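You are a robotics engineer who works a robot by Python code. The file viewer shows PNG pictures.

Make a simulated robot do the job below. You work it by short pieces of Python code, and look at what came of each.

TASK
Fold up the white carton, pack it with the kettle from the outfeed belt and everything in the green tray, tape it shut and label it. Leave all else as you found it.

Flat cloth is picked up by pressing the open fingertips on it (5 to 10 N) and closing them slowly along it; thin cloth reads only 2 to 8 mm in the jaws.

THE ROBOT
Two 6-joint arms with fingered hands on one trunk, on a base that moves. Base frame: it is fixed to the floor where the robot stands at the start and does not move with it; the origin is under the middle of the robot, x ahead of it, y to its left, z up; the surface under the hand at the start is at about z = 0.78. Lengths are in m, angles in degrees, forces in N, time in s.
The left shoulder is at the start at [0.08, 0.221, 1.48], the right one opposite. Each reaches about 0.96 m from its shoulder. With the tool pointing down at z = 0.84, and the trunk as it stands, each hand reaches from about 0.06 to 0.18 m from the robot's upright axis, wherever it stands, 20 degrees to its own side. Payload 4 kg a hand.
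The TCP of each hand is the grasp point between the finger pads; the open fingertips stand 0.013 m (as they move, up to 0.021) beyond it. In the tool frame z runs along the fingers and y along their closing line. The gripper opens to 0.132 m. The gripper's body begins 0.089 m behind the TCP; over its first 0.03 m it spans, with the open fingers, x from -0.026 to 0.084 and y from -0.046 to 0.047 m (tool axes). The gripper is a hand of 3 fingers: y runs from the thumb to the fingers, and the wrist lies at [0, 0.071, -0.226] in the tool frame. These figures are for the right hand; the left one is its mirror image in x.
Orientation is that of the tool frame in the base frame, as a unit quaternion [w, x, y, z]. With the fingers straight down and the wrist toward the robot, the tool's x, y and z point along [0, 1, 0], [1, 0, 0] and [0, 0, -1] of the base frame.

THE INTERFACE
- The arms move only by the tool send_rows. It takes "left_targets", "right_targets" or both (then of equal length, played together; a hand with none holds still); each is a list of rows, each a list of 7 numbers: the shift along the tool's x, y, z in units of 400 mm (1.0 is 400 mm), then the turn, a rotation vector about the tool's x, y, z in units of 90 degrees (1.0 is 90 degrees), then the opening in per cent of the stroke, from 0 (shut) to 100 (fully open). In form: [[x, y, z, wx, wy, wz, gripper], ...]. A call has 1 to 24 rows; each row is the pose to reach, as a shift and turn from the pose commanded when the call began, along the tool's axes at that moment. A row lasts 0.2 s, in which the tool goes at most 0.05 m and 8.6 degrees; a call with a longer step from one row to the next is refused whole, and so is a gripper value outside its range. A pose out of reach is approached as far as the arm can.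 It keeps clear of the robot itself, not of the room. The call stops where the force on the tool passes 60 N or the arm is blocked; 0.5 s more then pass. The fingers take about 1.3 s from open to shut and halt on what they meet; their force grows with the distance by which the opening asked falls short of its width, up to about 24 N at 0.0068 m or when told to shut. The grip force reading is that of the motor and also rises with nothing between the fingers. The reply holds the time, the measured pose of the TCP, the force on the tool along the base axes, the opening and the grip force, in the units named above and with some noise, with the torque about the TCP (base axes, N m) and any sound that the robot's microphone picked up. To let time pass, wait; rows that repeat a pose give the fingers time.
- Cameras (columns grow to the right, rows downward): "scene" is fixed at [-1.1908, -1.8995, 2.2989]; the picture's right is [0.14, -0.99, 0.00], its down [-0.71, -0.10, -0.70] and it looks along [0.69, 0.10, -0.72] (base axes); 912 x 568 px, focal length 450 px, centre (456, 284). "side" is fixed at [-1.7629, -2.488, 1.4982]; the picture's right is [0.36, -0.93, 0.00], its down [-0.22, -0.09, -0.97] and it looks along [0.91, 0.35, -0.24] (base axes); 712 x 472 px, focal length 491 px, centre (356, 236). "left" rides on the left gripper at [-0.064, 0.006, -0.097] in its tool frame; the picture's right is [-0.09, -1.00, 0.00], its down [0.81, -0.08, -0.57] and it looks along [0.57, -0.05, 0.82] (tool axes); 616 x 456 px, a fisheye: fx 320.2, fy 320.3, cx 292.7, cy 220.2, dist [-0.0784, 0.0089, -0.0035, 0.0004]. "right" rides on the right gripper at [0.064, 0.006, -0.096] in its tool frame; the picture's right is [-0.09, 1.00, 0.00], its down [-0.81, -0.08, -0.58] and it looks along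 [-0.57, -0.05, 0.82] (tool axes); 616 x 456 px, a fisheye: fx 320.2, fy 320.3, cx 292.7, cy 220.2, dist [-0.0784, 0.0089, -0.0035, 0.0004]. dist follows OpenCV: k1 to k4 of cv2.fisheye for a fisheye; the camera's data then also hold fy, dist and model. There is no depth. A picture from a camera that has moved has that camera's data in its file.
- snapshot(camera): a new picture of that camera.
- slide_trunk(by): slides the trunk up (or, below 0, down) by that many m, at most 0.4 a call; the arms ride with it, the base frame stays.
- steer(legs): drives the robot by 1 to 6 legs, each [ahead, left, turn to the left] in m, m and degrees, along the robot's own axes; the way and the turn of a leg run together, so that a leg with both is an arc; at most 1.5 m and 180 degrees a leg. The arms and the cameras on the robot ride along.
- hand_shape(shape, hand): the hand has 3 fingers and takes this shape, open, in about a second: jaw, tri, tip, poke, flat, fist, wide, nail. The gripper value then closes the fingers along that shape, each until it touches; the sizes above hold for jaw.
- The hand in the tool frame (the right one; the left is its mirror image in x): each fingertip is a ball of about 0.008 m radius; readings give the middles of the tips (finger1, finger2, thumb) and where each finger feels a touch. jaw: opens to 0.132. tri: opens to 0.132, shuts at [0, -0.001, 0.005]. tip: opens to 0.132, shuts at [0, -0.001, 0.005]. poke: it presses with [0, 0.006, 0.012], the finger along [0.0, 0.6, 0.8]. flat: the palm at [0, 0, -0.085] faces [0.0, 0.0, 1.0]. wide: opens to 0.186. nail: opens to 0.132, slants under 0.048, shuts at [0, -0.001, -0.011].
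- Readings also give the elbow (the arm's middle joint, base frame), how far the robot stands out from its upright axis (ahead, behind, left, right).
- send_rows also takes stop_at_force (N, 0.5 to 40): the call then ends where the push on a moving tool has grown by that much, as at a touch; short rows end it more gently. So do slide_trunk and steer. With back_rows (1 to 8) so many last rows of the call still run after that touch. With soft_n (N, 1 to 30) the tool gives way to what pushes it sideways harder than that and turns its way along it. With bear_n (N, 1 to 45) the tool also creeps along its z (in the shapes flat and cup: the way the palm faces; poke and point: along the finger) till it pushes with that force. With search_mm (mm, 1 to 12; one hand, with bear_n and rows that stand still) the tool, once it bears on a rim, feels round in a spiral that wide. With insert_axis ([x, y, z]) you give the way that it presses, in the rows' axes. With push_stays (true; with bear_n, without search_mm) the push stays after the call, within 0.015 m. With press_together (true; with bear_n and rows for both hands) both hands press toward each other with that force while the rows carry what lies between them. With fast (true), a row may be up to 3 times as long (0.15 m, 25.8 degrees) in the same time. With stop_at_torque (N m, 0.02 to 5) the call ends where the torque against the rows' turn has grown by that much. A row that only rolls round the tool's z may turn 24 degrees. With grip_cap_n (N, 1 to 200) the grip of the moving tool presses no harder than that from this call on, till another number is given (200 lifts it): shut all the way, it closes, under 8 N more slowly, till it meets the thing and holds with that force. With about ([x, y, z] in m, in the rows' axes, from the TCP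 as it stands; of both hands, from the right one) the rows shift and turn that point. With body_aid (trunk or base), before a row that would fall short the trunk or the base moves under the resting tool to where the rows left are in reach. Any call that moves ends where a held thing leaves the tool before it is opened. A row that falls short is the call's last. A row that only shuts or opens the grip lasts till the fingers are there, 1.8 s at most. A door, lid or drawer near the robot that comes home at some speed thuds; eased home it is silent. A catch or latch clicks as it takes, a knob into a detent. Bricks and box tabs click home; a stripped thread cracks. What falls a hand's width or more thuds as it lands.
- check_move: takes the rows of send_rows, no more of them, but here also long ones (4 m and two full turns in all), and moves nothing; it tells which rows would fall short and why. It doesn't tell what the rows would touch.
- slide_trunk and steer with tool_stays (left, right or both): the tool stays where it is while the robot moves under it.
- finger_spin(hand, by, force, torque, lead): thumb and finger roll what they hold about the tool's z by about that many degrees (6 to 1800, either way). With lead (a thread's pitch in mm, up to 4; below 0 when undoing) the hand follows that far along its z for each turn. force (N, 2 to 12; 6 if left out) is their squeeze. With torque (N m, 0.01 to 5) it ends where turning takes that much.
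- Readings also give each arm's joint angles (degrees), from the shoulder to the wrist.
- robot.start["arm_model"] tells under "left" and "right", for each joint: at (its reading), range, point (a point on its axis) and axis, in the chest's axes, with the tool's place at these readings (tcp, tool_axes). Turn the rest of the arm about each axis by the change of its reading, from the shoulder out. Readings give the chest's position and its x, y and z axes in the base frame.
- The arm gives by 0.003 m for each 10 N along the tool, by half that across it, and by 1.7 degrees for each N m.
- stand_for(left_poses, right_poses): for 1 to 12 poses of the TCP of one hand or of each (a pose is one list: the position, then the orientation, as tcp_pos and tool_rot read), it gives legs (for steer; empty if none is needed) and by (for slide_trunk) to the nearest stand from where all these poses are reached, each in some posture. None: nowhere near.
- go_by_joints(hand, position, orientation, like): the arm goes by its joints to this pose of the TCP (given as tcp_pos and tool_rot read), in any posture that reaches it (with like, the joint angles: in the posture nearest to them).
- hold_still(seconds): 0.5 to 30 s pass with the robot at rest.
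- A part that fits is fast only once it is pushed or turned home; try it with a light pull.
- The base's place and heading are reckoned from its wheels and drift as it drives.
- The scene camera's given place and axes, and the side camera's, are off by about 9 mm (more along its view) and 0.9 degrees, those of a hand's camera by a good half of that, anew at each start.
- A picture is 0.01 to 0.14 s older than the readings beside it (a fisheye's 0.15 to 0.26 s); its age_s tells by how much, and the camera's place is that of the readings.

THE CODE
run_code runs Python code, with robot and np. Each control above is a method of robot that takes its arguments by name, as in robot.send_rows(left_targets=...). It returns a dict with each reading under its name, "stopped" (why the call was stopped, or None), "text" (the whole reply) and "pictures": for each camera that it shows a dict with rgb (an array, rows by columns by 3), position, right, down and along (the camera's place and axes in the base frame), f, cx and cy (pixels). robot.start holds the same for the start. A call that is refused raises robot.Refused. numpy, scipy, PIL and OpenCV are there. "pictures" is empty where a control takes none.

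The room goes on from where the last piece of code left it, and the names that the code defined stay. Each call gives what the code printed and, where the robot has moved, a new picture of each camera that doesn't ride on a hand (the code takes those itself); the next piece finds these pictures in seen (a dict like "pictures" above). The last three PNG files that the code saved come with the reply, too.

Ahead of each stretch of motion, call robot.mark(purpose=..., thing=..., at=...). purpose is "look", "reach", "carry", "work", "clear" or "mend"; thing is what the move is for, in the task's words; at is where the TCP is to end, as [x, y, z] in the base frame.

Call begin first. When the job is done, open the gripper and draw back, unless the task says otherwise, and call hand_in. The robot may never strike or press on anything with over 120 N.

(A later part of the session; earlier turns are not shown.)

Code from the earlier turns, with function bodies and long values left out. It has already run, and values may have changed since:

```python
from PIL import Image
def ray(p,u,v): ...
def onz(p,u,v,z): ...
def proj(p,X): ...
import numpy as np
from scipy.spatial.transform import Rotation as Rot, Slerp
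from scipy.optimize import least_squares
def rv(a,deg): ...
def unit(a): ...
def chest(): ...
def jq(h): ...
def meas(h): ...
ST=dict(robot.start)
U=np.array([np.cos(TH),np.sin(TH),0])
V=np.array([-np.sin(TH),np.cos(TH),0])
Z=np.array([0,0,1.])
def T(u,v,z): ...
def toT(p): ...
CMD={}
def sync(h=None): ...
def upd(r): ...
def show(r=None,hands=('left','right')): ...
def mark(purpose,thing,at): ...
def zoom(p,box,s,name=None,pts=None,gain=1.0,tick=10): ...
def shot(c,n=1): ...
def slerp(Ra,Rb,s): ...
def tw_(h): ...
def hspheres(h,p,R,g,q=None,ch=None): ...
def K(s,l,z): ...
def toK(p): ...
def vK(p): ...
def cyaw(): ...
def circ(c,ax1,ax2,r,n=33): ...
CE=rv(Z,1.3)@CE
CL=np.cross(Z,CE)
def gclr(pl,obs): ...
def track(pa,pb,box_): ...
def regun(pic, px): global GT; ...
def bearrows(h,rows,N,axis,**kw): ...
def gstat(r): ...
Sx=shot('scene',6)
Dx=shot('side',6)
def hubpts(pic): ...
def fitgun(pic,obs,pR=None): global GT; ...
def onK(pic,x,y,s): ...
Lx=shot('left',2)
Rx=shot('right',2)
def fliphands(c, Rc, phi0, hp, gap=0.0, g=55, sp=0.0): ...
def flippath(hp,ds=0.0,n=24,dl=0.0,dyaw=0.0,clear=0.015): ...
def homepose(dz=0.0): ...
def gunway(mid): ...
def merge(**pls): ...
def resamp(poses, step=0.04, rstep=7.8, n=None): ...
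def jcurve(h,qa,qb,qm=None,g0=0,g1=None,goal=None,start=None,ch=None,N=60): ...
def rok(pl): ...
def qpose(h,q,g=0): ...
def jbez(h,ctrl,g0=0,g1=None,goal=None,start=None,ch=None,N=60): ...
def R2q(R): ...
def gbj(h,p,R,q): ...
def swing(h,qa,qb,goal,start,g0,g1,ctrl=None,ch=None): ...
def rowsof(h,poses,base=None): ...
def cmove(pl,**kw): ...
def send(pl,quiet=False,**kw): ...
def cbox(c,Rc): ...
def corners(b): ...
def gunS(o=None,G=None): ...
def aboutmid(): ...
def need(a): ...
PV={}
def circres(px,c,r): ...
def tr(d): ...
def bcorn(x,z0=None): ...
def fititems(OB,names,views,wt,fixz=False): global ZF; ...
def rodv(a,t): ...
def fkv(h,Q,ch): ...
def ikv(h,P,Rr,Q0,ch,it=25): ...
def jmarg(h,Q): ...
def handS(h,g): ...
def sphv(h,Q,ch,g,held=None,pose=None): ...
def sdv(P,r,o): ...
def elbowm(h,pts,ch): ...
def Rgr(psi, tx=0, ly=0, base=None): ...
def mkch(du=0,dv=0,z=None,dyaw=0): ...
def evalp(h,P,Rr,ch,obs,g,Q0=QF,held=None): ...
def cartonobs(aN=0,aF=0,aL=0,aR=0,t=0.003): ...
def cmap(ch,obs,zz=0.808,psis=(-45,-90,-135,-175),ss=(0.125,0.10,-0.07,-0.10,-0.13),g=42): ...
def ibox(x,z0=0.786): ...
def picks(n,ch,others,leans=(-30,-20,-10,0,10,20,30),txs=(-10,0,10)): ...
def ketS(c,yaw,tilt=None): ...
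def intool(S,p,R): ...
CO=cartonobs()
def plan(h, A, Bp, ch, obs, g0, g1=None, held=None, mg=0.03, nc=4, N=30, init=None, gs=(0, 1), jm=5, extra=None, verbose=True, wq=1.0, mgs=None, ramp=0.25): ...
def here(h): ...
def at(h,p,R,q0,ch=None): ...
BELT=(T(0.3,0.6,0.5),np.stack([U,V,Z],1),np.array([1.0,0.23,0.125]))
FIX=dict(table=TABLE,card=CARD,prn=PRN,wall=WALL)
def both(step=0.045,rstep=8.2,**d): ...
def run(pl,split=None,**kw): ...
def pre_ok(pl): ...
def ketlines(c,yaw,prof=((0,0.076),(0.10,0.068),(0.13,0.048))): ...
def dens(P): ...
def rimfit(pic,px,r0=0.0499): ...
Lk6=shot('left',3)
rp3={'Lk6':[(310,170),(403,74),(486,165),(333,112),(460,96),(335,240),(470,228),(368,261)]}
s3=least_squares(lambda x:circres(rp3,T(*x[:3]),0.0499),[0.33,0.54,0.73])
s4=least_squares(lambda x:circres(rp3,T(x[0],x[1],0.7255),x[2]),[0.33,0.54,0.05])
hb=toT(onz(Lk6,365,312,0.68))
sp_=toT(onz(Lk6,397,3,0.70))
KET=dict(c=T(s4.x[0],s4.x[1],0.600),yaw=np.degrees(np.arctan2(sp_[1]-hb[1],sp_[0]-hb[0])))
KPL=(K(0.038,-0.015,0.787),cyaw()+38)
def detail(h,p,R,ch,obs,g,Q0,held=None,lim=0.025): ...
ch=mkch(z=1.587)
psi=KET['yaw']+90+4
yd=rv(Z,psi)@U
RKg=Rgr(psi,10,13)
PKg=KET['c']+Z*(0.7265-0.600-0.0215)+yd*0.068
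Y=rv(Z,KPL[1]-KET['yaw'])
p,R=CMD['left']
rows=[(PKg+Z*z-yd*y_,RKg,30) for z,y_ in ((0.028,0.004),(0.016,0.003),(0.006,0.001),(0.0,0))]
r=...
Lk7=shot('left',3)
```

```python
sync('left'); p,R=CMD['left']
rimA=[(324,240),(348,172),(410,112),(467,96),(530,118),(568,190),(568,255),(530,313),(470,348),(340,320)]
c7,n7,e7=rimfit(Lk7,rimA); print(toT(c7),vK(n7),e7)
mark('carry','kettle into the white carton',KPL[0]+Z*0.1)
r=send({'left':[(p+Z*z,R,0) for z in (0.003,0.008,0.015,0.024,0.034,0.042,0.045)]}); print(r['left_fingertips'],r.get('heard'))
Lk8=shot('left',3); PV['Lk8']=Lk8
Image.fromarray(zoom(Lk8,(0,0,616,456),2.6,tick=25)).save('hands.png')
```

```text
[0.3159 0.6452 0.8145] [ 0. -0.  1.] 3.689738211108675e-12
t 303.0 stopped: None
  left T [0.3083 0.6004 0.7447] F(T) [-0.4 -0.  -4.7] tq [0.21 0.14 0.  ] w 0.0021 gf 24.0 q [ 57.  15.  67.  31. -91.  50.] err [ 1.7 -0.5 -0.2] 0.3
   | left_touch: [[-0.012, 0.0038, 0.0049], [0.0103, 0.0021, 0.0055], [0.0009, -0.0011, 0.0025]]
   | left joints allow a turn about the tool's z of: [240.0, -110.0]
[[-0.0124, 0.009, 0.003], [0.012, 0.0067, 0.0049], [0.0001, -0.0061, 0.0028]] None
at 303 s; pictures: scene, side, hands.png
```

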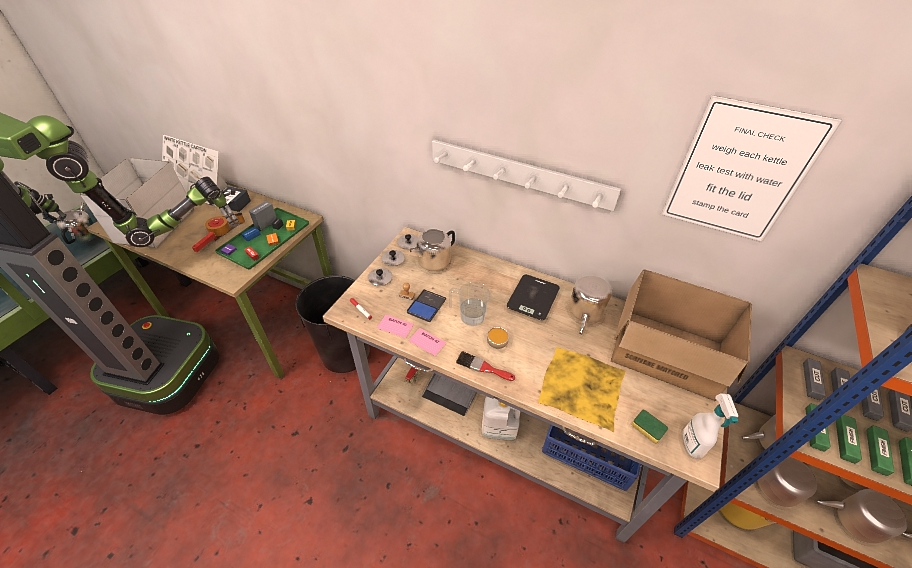

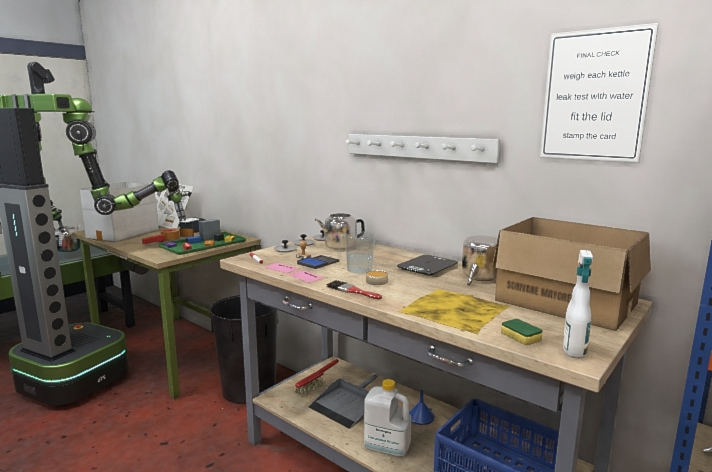

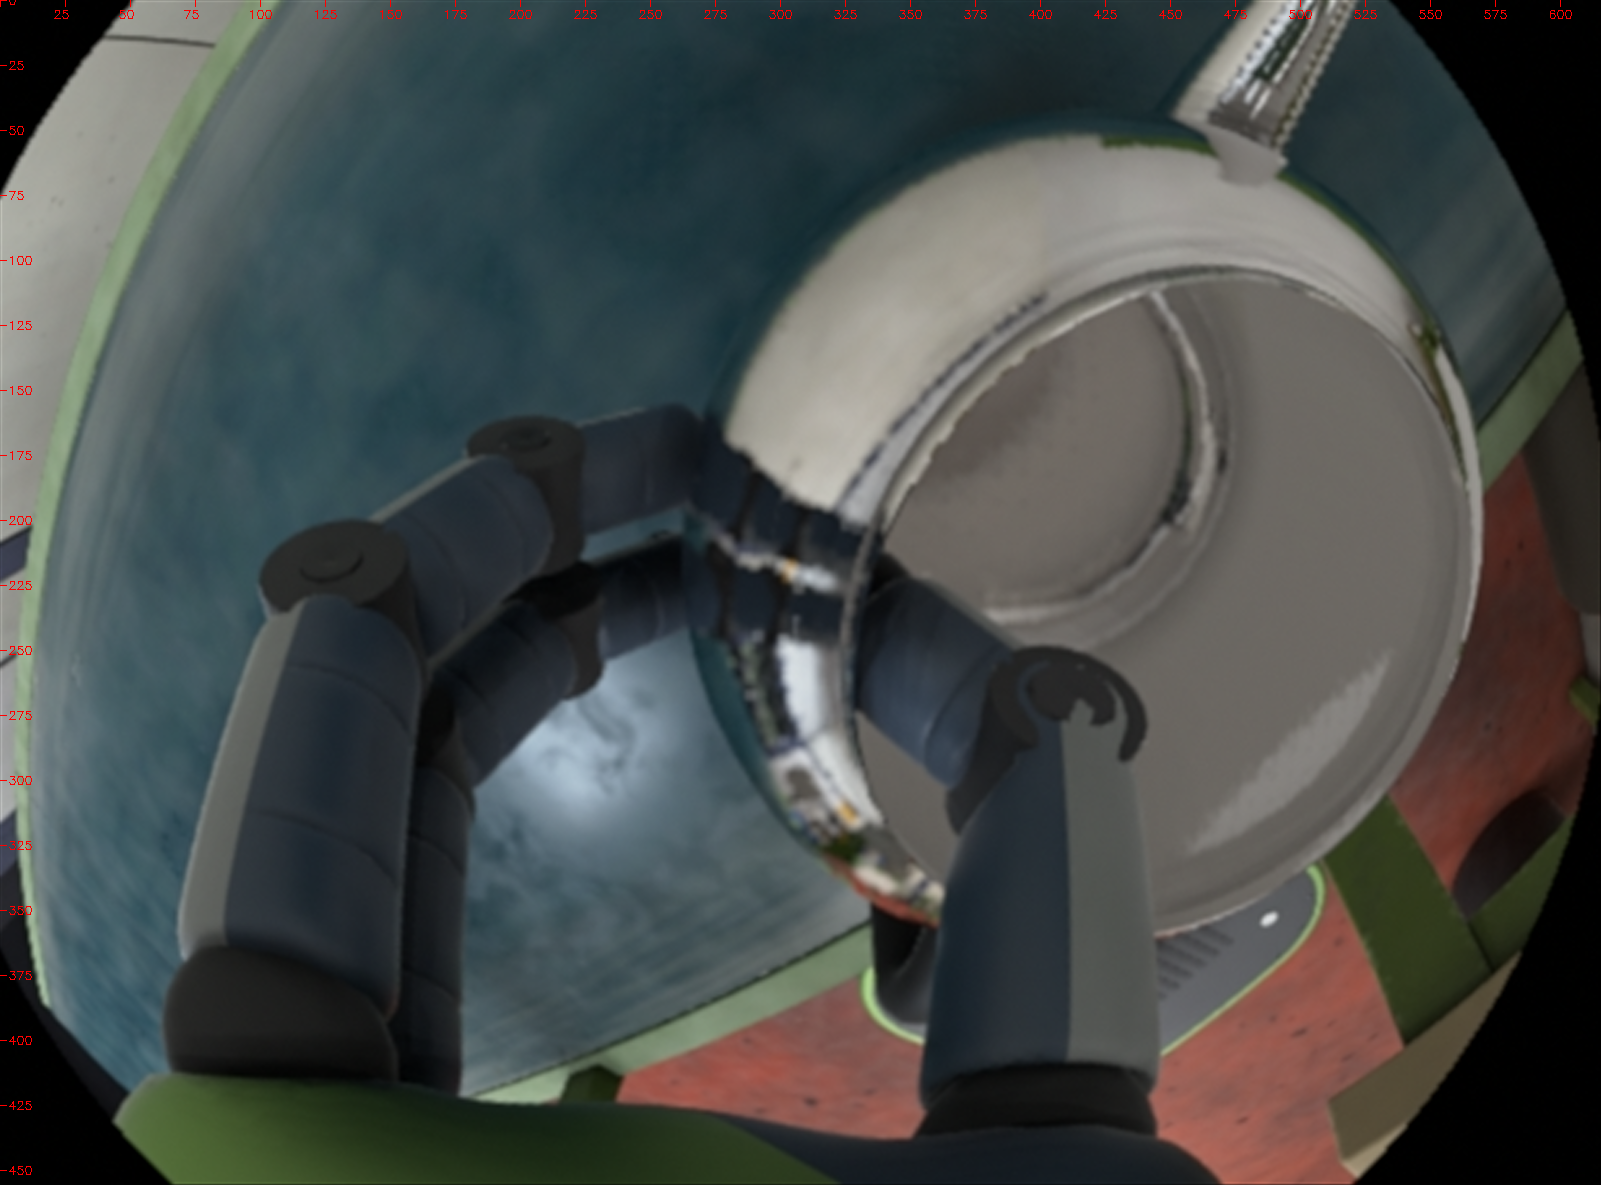

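```python
up=float(ST['trunk travel left (down, up)'][1]); print(up)
r=robot.slide_trunk(by=min(up-0.004,0.175)); upd(r); sync('left'); sync('right'); show(r); print(r.get('heard'),chest()[0])
Lk9=shot('left',3); PV['Lk9']=Lk9; RtrayB=shot('right',3)
print(track(Lk8,Lk9,(445,20,520,80)),track(Lk8,Lk9,(320,190,350,260)),track(Lk8,Lk9,(530,110,570,200)))
Image.fromarray(zoom(Lk9,(0,0,616,456),2.6,tick=25)).save('hands.png')
```

```text
0.176
t 305.6 stopped: None
  left T [0.309  0.6017 0.916 ] F(T) [ 0.3 -0.7 -5.1] tq [ 0.22  0.14 -0.03] w 0.0021 gf 23.5 q [ 58.  15.  67.  32. -91.  50.] err [0. 0. 0.] 0.0
  right T [ 0.5502 -0.4693  1.1115] F(T) [-0.3 -0.2 -0.5] tq [-0.01  0.01 -0.04] w 0.0723 gf 0.0 q [  46.    6.  111. -138.  102.  -81.] err [0. 0. 0.] 0.0
   | left_touch: [[-0.0128, 0.0034, 0.0052], [0.0109, 0.0016, 0.0063], [0.0003, -0.0013, 0.0019]]
None [ 0.0154 -0.0725  1.5825]
(np.int64(2), np.int64(-3), 0.88) (np.int64(0), np.int64(0), 0.98) (np.int64(-2), np.int64(-10), 0.63)
at 306 s; pictures: scene, side, hands.png
```

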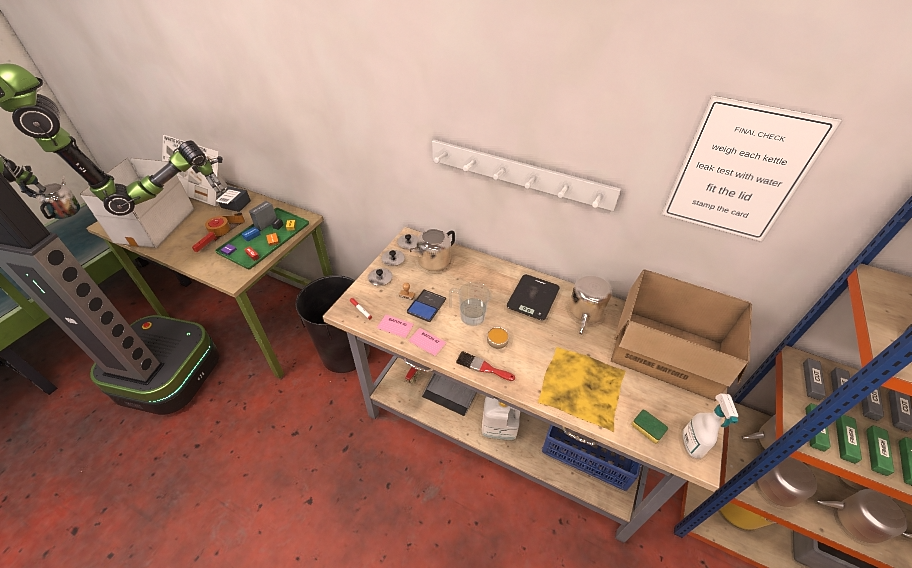

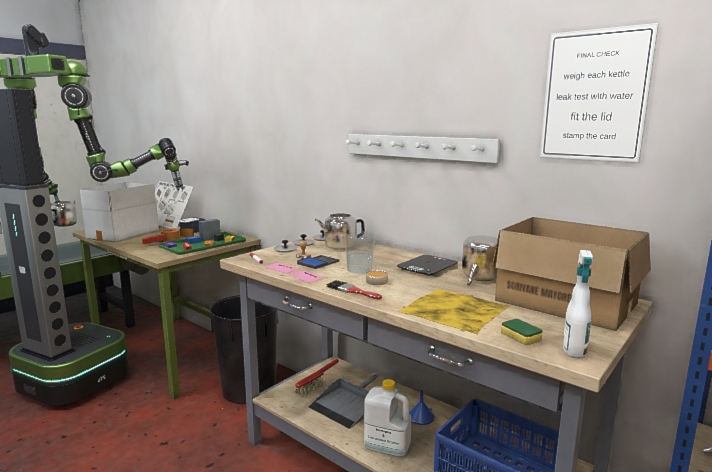

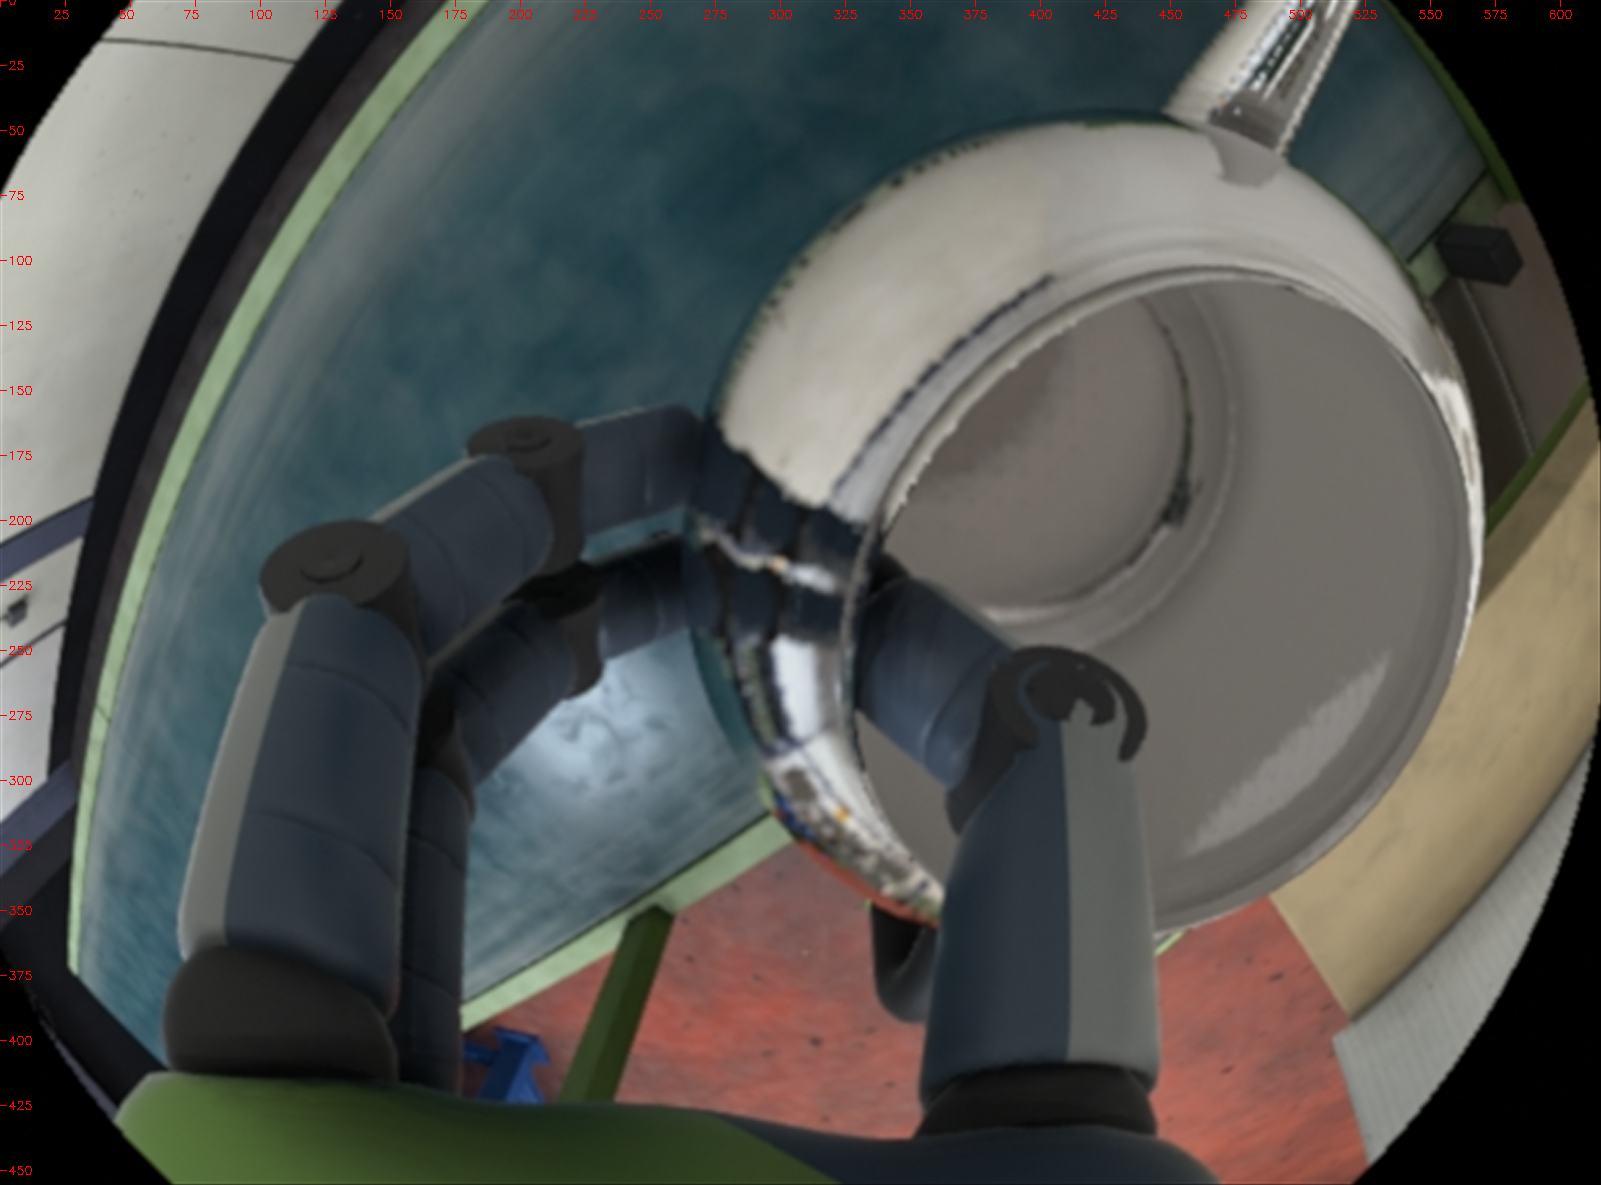

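```python
def camtool(pic,h='left'):
    # tool pose at the time of a hand picture, from the camera's pose
    Cn=np.stack([pic['right'],pic['down'],pic['along']],1); C0=np.stack([Lk9['right'],Lk9['down'],Lk9['along']],1); p0,R0=POSE9
    R=Cn@C0.T@R0; return np.array(pic['position'])-R@(R0.T@(np.array(Lk9['position'])-p0)),R
POSE9=meas('left')
def rimres(pic,px,c,n,r0):
    o=np.array(pic['position']); rays=np.array([ray(pic,*q) for q in px]); X=o+rays*(((c-o)@n)/(rays@n))[:,None]; return (np.linalg.norm(X-c,axis=1)-r0)/0.0005
s7=least_squares(lambda x:rimres(Lk7,rimA,x[:3],Z,0.0505),KET['c']+Z*0.126); print(toT(s7.x),np.sqrt((s7.fun**2).mean()))
p7,R7=camtool(Lk7); rim_t=R7.T@(s7.x-p7); n_t=R7.T@Z
sp7=onz(Lk7,478,48,s7.x[2]-0.034); e7=unit((sp7-s7.x)*[1,1,0]); print('yaw',np.degrees(np.arctan2(e7@V,e7@U)),np.linalg.norm((sp7-s7.x)[:2])); sp_t=R7.T@(sp7-p7); e_t=R7.T@e7
rimB=[(330,245),(342,203),(375,148),(420,115),(467,105),(520,122),(552,165),(565,215),(555,272),(525,318),(490,342),(450,358),(340,315),(355,342)]
p9,R9=POSE9; piv=np.array([0,0,0.004])
def f9(x):
    D=Rot.from_rotvec(x[:3]).as_matrix(); W=lambda v:p9+R9@(piv+x[3:]+D@(v-piv))
    return np.r_[rimres(Lk9,rimB,W(rim_t),R9@D@n_t,0.0505),(proj(Lk9,W(sp_t))-[476,57])/1.5,x[3:]/0.001]
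s9=least_squares(f9,np.zeros(6)); D=Rot.from_rotvec(s9.x[:3]).as_matrix(); print(np.degrees(s9.x[:3]).round(1),s9.x[3:].round(4),np.sqrt((s9.fun**2).mean()))
nt=D@n_t; et=D@e_t; ct=piv+s9.x[3:]+D@(rim_t-piv)-nt*0.127
KIN=(ct,np.stack([et,np.cross(nt,et),nt],1)); print('axis now',toT(R9@nt).round(3))
def ketpose(c,Rk):
    R=Rk@KIN[1].T; return c-R@KIN[0],R
S0=ketS(np.zeros(3),np.degrees(np.arctan2(-U[1],U[0]))*0+15); Yb=np.stack([rv(Z,15)@U,rv(Z,15)@V,Z],1)
KHELD=(KIN[0]+(S0[0]@Yb)@KIN[1].T,S0[1])
def Rk_(yaw,tilt=0):
    e=rv(Z,yaw)@U; B=np.stack([e,np.cross(Z,e),Z],1); return rv(e,tilt)@B
for tl in (0,3,6):
    pp,Rp_=ketpose(KPL[0]+Z*0.075*np.sin(np.radians(tl)),Rk_(KPL[1],tl)); print(tl,toK(pp),vK(-Rp_[:,2]),detail('left',pp,Rp_,chest(),CO,3,np.array([-20,10,70,20,-45,130.]),KHELD,0.03))
def cwire(obs):
    L_=[]
    for k,(c,B,hf) in obs.items():
        i=int(np.argmin(hf)); a,b=[j for j in range(3) if j!=i]
        L_.append(np.array([c+B[:,a]*hf[a]*x+B[:,b]*hf[b]*y for x,y in ((1,1),(1,-1),(-1,-1),(-1,1),(1,1))]))
    return [np.vstack([np.linspace(a,b,8) for a,b in zip(l[:-1],l[1:])]) for l in L_]
def lookc(obs=None,n=2,hands=True,extra=[]):
    global Lx,Rx,Sx,Dx
    w_=(cwire(obs) if obs else [])+extra or None
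    Sx=shot('scene',2); Dx=shot('side',2)
    a=zoom(Sx,(60,110,260,280),5,pts=w_); b_=zoom(Dx,(60,130,210,280),5.667,pts=w_); Image.fromarray(np.hstack([a[:850],b_[:850]])).save('a.png')
    if hands:
        Lx=shot('left',n); Rx=shot('right',n)
        Image.fromarray(np.hstack([zoom(Lx,(0,0,616,456),1.5,tick=50,pts=w_),zoom(Rx,(0,0,616,456),1.5,tick=50,pts=w_)])).save('hands.png')
lookc(CO)
```

```text
[0.3496 0.5461 0.7254] 2.7174368135254046
yaw 32.16140827039584 0.07521663013957032
[-1.6  1.3  2.1] [ 0.0019 -0.0001 -0.0008] 1.932228110882958
axis now [ 0.04  -0.018  0.999]
0 [-0.0081  0.0374  0.8885] [-0.0942 -0.2527  0.963 ] ({'cF': (0.016, 107), 'cR': (0.015, 111), 'fN': (0.013, 35), 'fL': (0.016, 35)}, [-30.0, -5.0, 85.0, -4.0, -46.0, 162.0], 0.0)
3 [-0.0048  0.0332  0.896 ] [-0.0633 -0.2922  0.9543] ({'cF': (0.012, 107), 'cR': (0.013, 111), 'fN': (0.021, 35), 'fL': (0.025, 34)}, [-31.0, -2.0, 85.0, -5.0, -50.0, 163.0], 0.0)
6 [-0.0013  0.0287  0.9031] [-0.0327 -0.3314  0.9429] ({'cF': (0.008, 107), 'cR': (0.01, 110), 'fN': (0.03, 34)}, [-32.0, -0.0, 84.0, -6.0, -54.0, 164.0], 0.0)
at 306 s; pictures: a.png, hands.png
```

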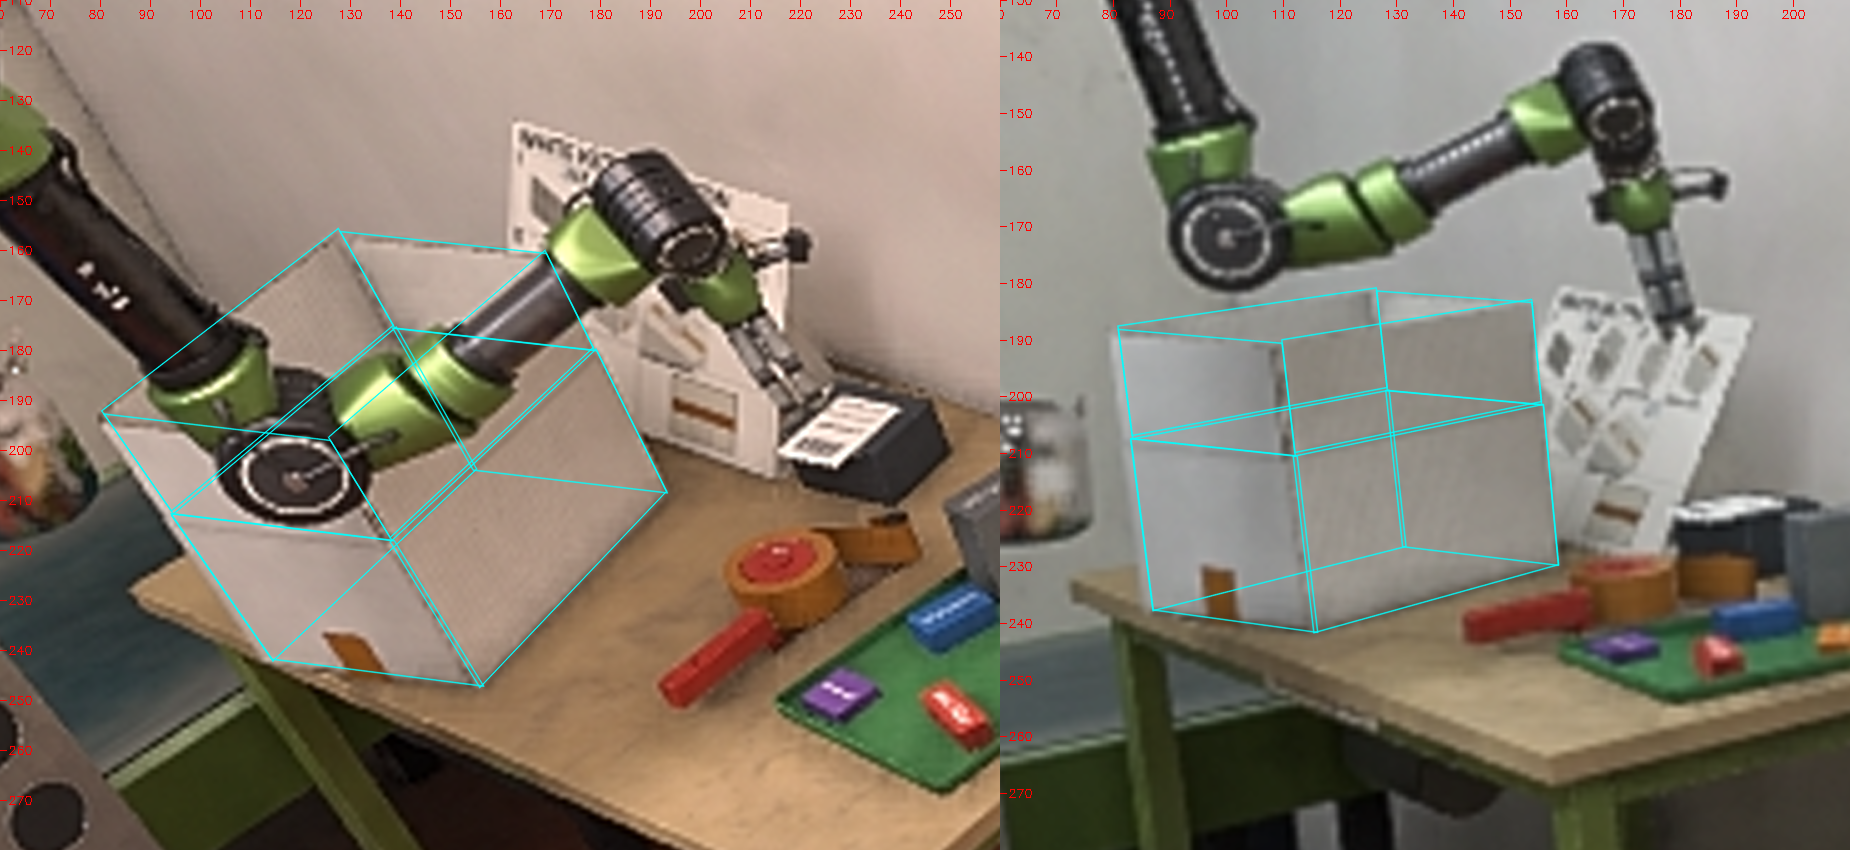

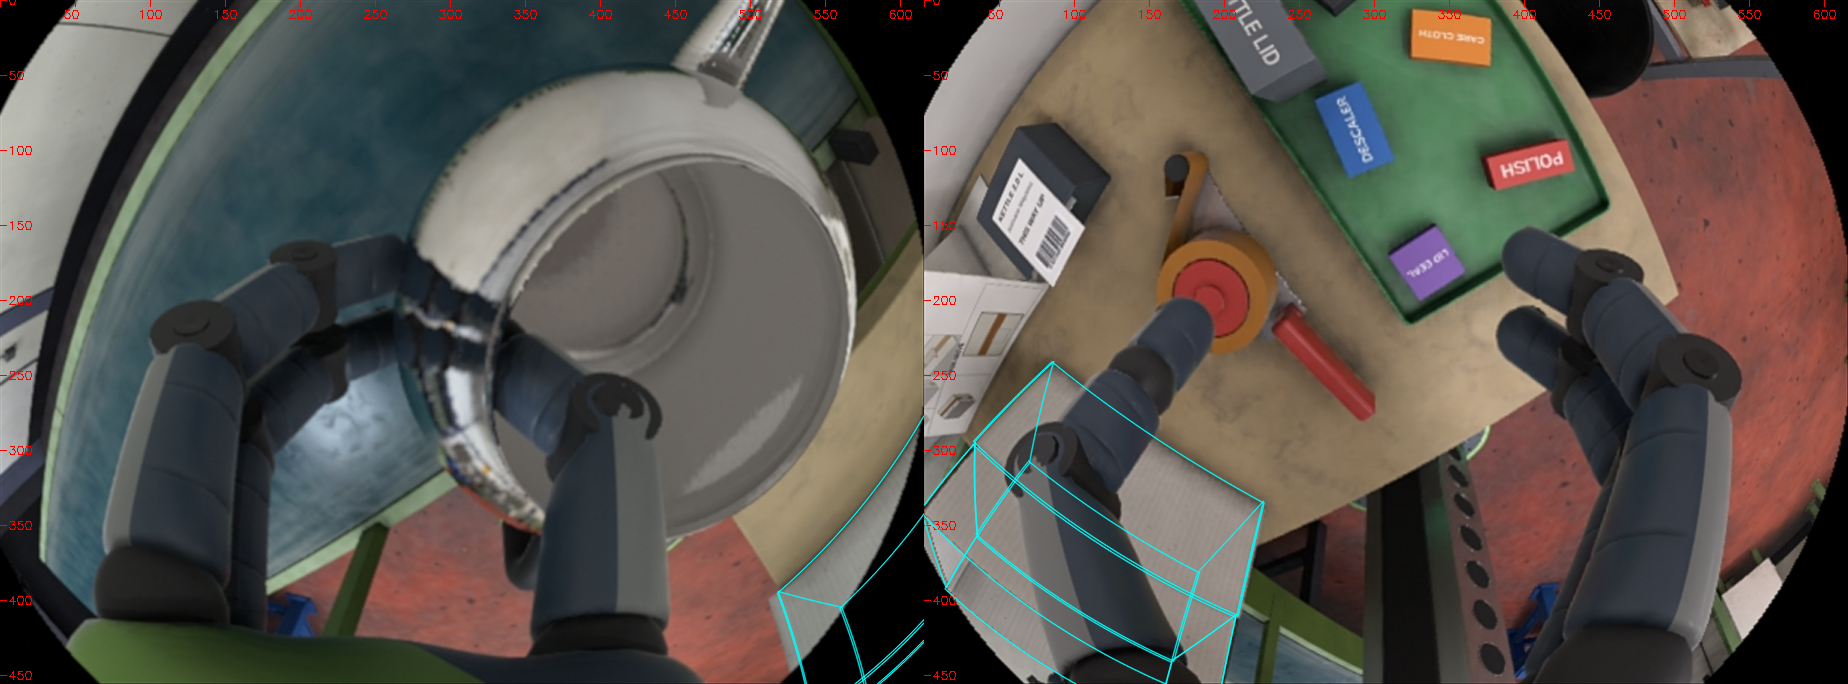

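```python
sync('left'); sync('right'); ch=chest()
KPL=(K(0.036,-0.012,0.787),cyaw()+38)
pp,Rp_=ketpose(KPL[0]+Z*0.002,Rk_(KPL[1],1.5))
top=at('left',pp+Z*0.315,Rp_,[-28,0,130,0,-92,160.]); print(top[2].round())
def upright(t,p,R): return np.maximum(np.cos(np.radians(22))-(R@KIN[1][:,2])[:,2],0)*25
RS=hspheres('right',*CMD['right'],55,jq('right'))
dL=plan('left',here('left'),top,ch,dict(CO,**FIX,right=RS),3,held=KHELD,mg=0.035,init=[[50,8,110,40,-105,90],[10,0,130,20,-100,135]],extra=upright,nc=5)
print(np.round(plan.Q[::12]),[toT(x[0]).round(2).tolist() for x in dL[::12]],[round(float(np.degrees(np.arccos((x[1]@KIN[1][:,2])[2])))) for x in dL[::12]])
```

```text
[ -30.    6.  129.   -3. -102.  159.]
 plan left rows 15 len 0.67 jm [ 50.  68.   7. 132.   7.  13.] elb 0.089 {'fL': 0.035} cost 0.1
[[  57.   16.   65.   32.  -90.   50.]
 [  52.   11.   81.   32.  -95.   64.]
 [  47.    6.   94.   32.  -99.   77.]
 [  41.    4.  106.   32. -101.   90.]
 [  34.    2.  116.   31. -104.  103.]
 [  26.    2.  125.   28. -106.  115.]
 [  17.    2.  132.   23. -107.  126.]
 [   6.    4.  136.   17. -108.  136.]
 [  -6.    5.  136.   10. -108.  144.]
 [ -18.    6.  134.    4. -107.  151.]
 [ -30.    6.  129.   -3. -102.  159.]] [[0.31, 0.6, 0.92], [0.33, 0.56, 0.96], [0.35, 0.52, 1.01], [0.37, 0.48, 1.06], [0.39, 0.43, 1.11], [0.4, 0.38, 1.15], [0.42, 0.33, 1.19], [0.43, 0.28, 1.22], [0.44, 0.21, 1.23], [0.45, 0.14, 1.22], [0.45, 0.07, 1.21]] [2, 4, 4, 4, 4, 3, 2, 1, 1, 2, 1]
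at 306 s; pictures: none, as the robot has not moved
```

```python
def easy(dense,step=0.035,rstep=7.0,nmax=24):
    # rows with gentle start and stop
    d=[max(np.linalg.norm(b[0]-a[0])/step,np.degrees(Rot.from_matrix(a[1].T@b[1]).magnitude())/rstep,1e-6) for a,b in zip(dense[:-1],dense[1:])]
    c=np.r_[0,np.cumsum(d)]; n=int(np.ceil(c[-1]+1.8)); w=np.ones(n)
    if n>=5: w[0]=w[-1]=0.35; w[1]=w[-2]=0.75
    else: w[0]=w[-1]=0.6
    X=np.cumsum(w)/w.sum()*c[-1]; out=[]
    for x in X:
        i=min(np.searchsorted(c,x,side='right')-1,len(d)-1); f=(x-c[i])/d[i]; a,b=dense[i],dense[i+1]
        out.append((a[0]+(b[0]-a[0])*f,slerp(a[1],b[1],f),a[2]+(b[2]-a[2])*f))
    return out
rows=[(p,R,0) for p,R,g in easy(dL)]; print(len(rows))
if pre_ok({'left':rows}):
    r=run({'left':rows})
    pm,Rm_=meas('left'); KS=(pm+KHELD[0]@Rm_.T,KHELD[1])
    Rk=Rm_@KIN[1]; ck=pm+Rm_@KIN[0]
    kl=[circ(ck+Rk[:,2]*z,Rk[:,0],Rk[:,1],r_) for z,r_ in ((0,0.076),(0.127,0.0505))]+[np.array([ck+Rk[:,0]*a+Rk[:,2]*z for a,z in ((0.07,0.085),(0.126,0.125))]),np.array([ck-Rk[:,0]*a+Rk[:,2]*z for a,z in ((0.07,0.09),(0.118,0.088),(0.118,0.026),(0.075,0.026))])]
    lookc(CO,extra=kl); LketC=Lx
```

```text
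22
t 310.6 stopped: None
  left T [0.453  0.0716 1.2071] F(T) [ 0.1 -0.1 -4.1] tq [ 0.17  0.21 -0.01] w 0.0021 gf 24.0 q [ -31.    6.  130.   -4. -103.  159.] err [-0.3 -0.5 -0.2] 0.6
   | left_touch: [[-0.0111, 0.004, 0.0046], [0.0109, 0.0023, 0.0056], [0.0002, -0.0012, 0.0014]]
   | left joints allow a turn about the tool's z of: [30.0, -10.0]
at 311 s; pictures: scene, side, a.png, hands.png
```

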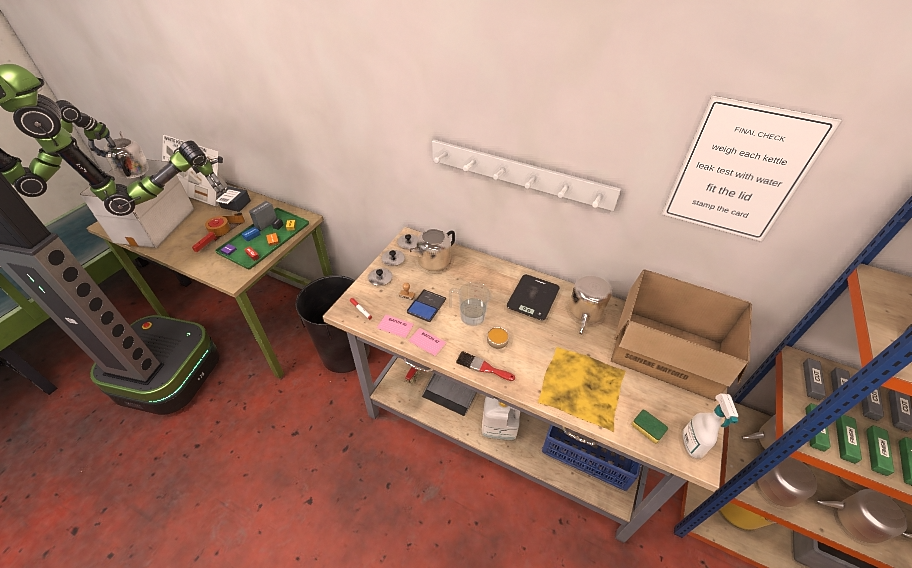

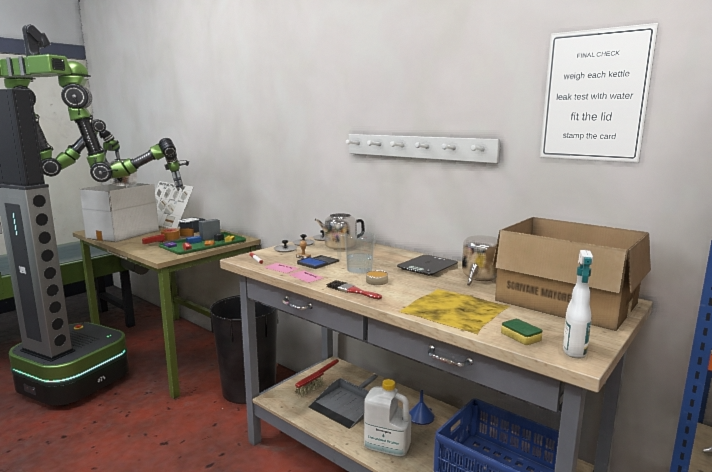

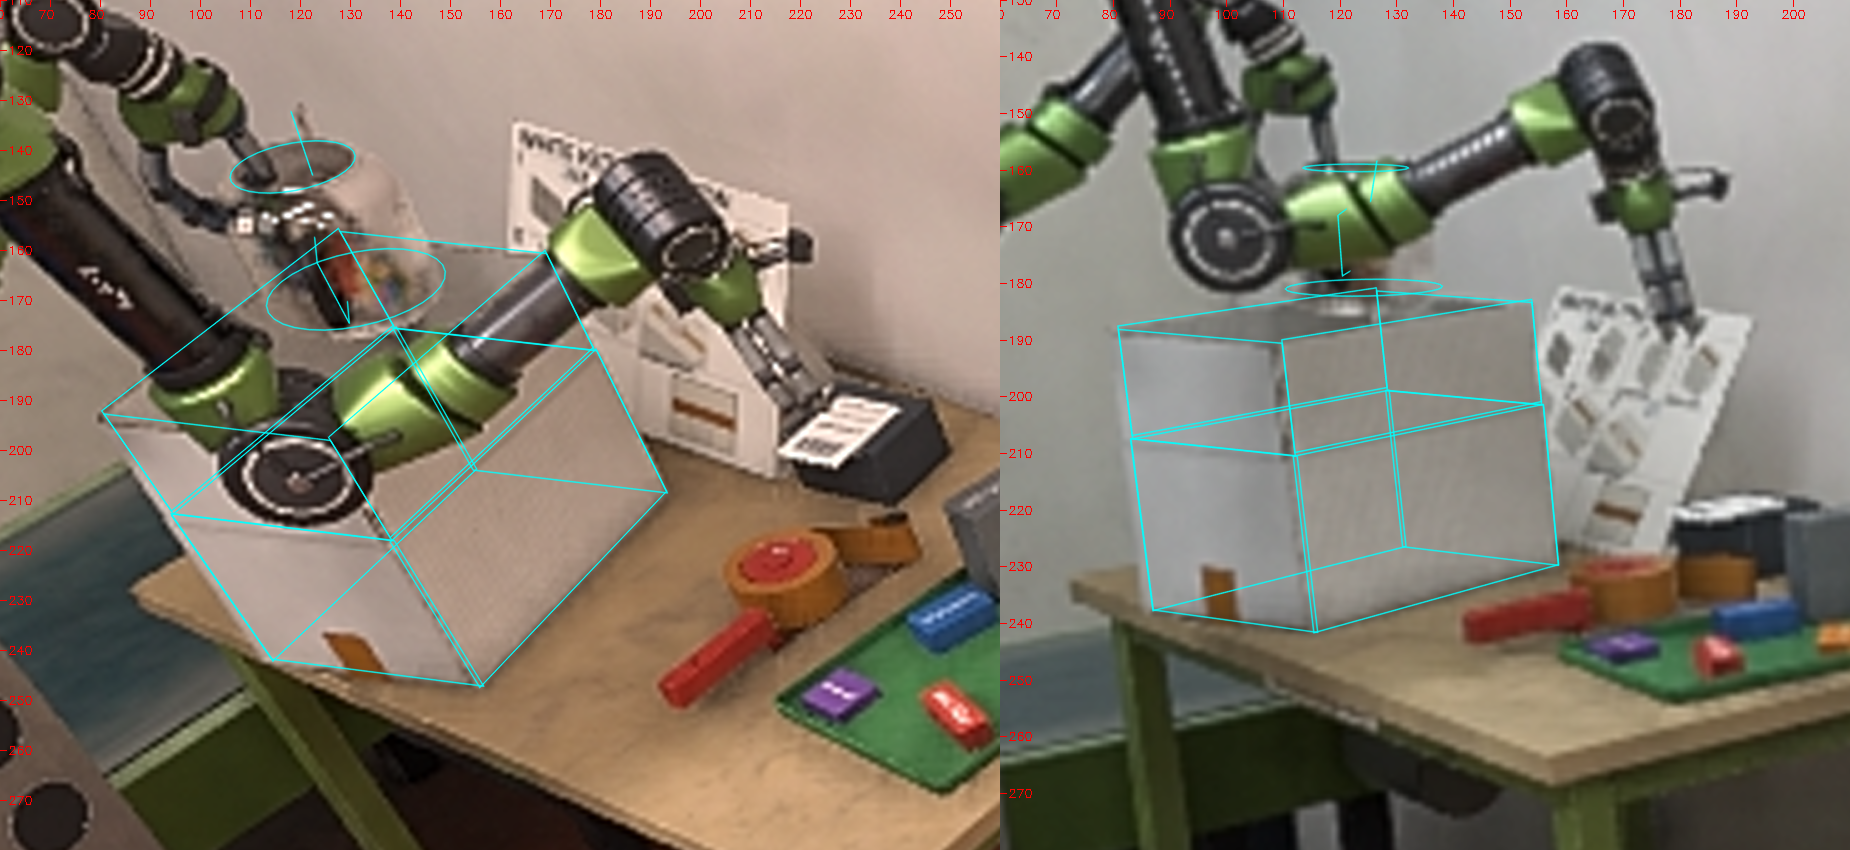

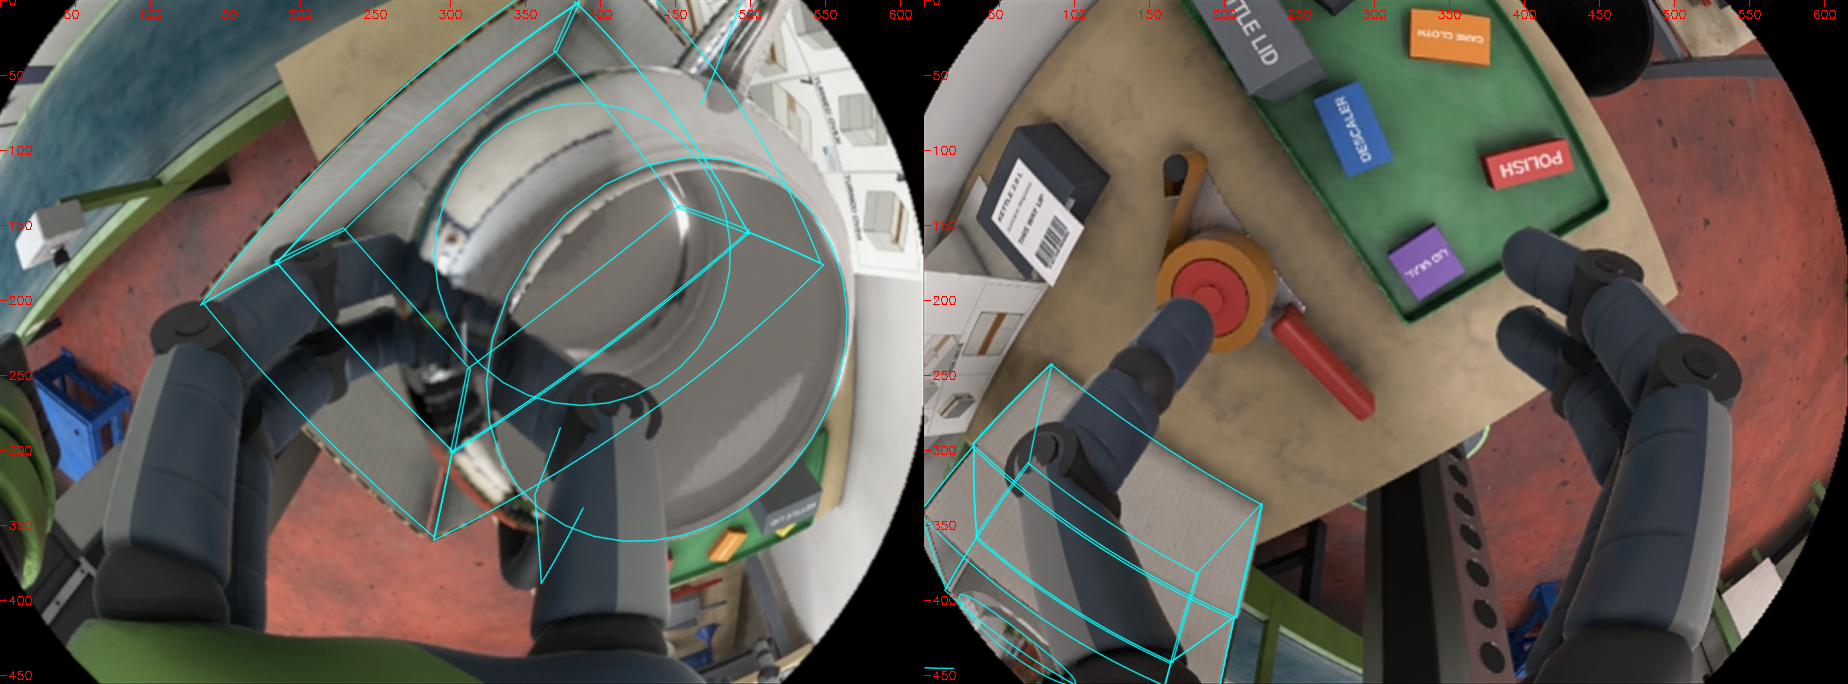

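```python
p,R=CMD['left']; off=-CE*0.012+CL*0.005
dense=[(p,R,0),(p+off-Z*0.03,R,0),(p+off-Z*0.19,R,0),(p+off*0.3-Z*0.25,R,0)]
r=run({'left':easy(dense,0.03)})
pm,Rm_=meas('left'); print(toK(pm+Rm_@KIN[0]))
lookc(CO); LketD=Lx
```

```text
t 313.6 stopped: None
  left T [0.4475 0.07   0.9581] F(T) [ 0.  -0.4 -4.7] tq [ 0.19  0.19 -0.01] w 0.0018 gf 24.0 q [-31.  -7. 100.  -4. -60. 162.] err [-2.  -2.6  0.8] 0.3
   | left_touch: [[-0.0119, 0.0034, 0.0053], [0.0114, 0.003, 0.006], [0.0001, -0.001, 0.0016]]
   | left joints allow a turn about the tool's z of: [100.0, 0.0]
[ 0.0296 -0.0123  0.8545]
at 314 s; pictures: scene, side, a.png, hands.png
```

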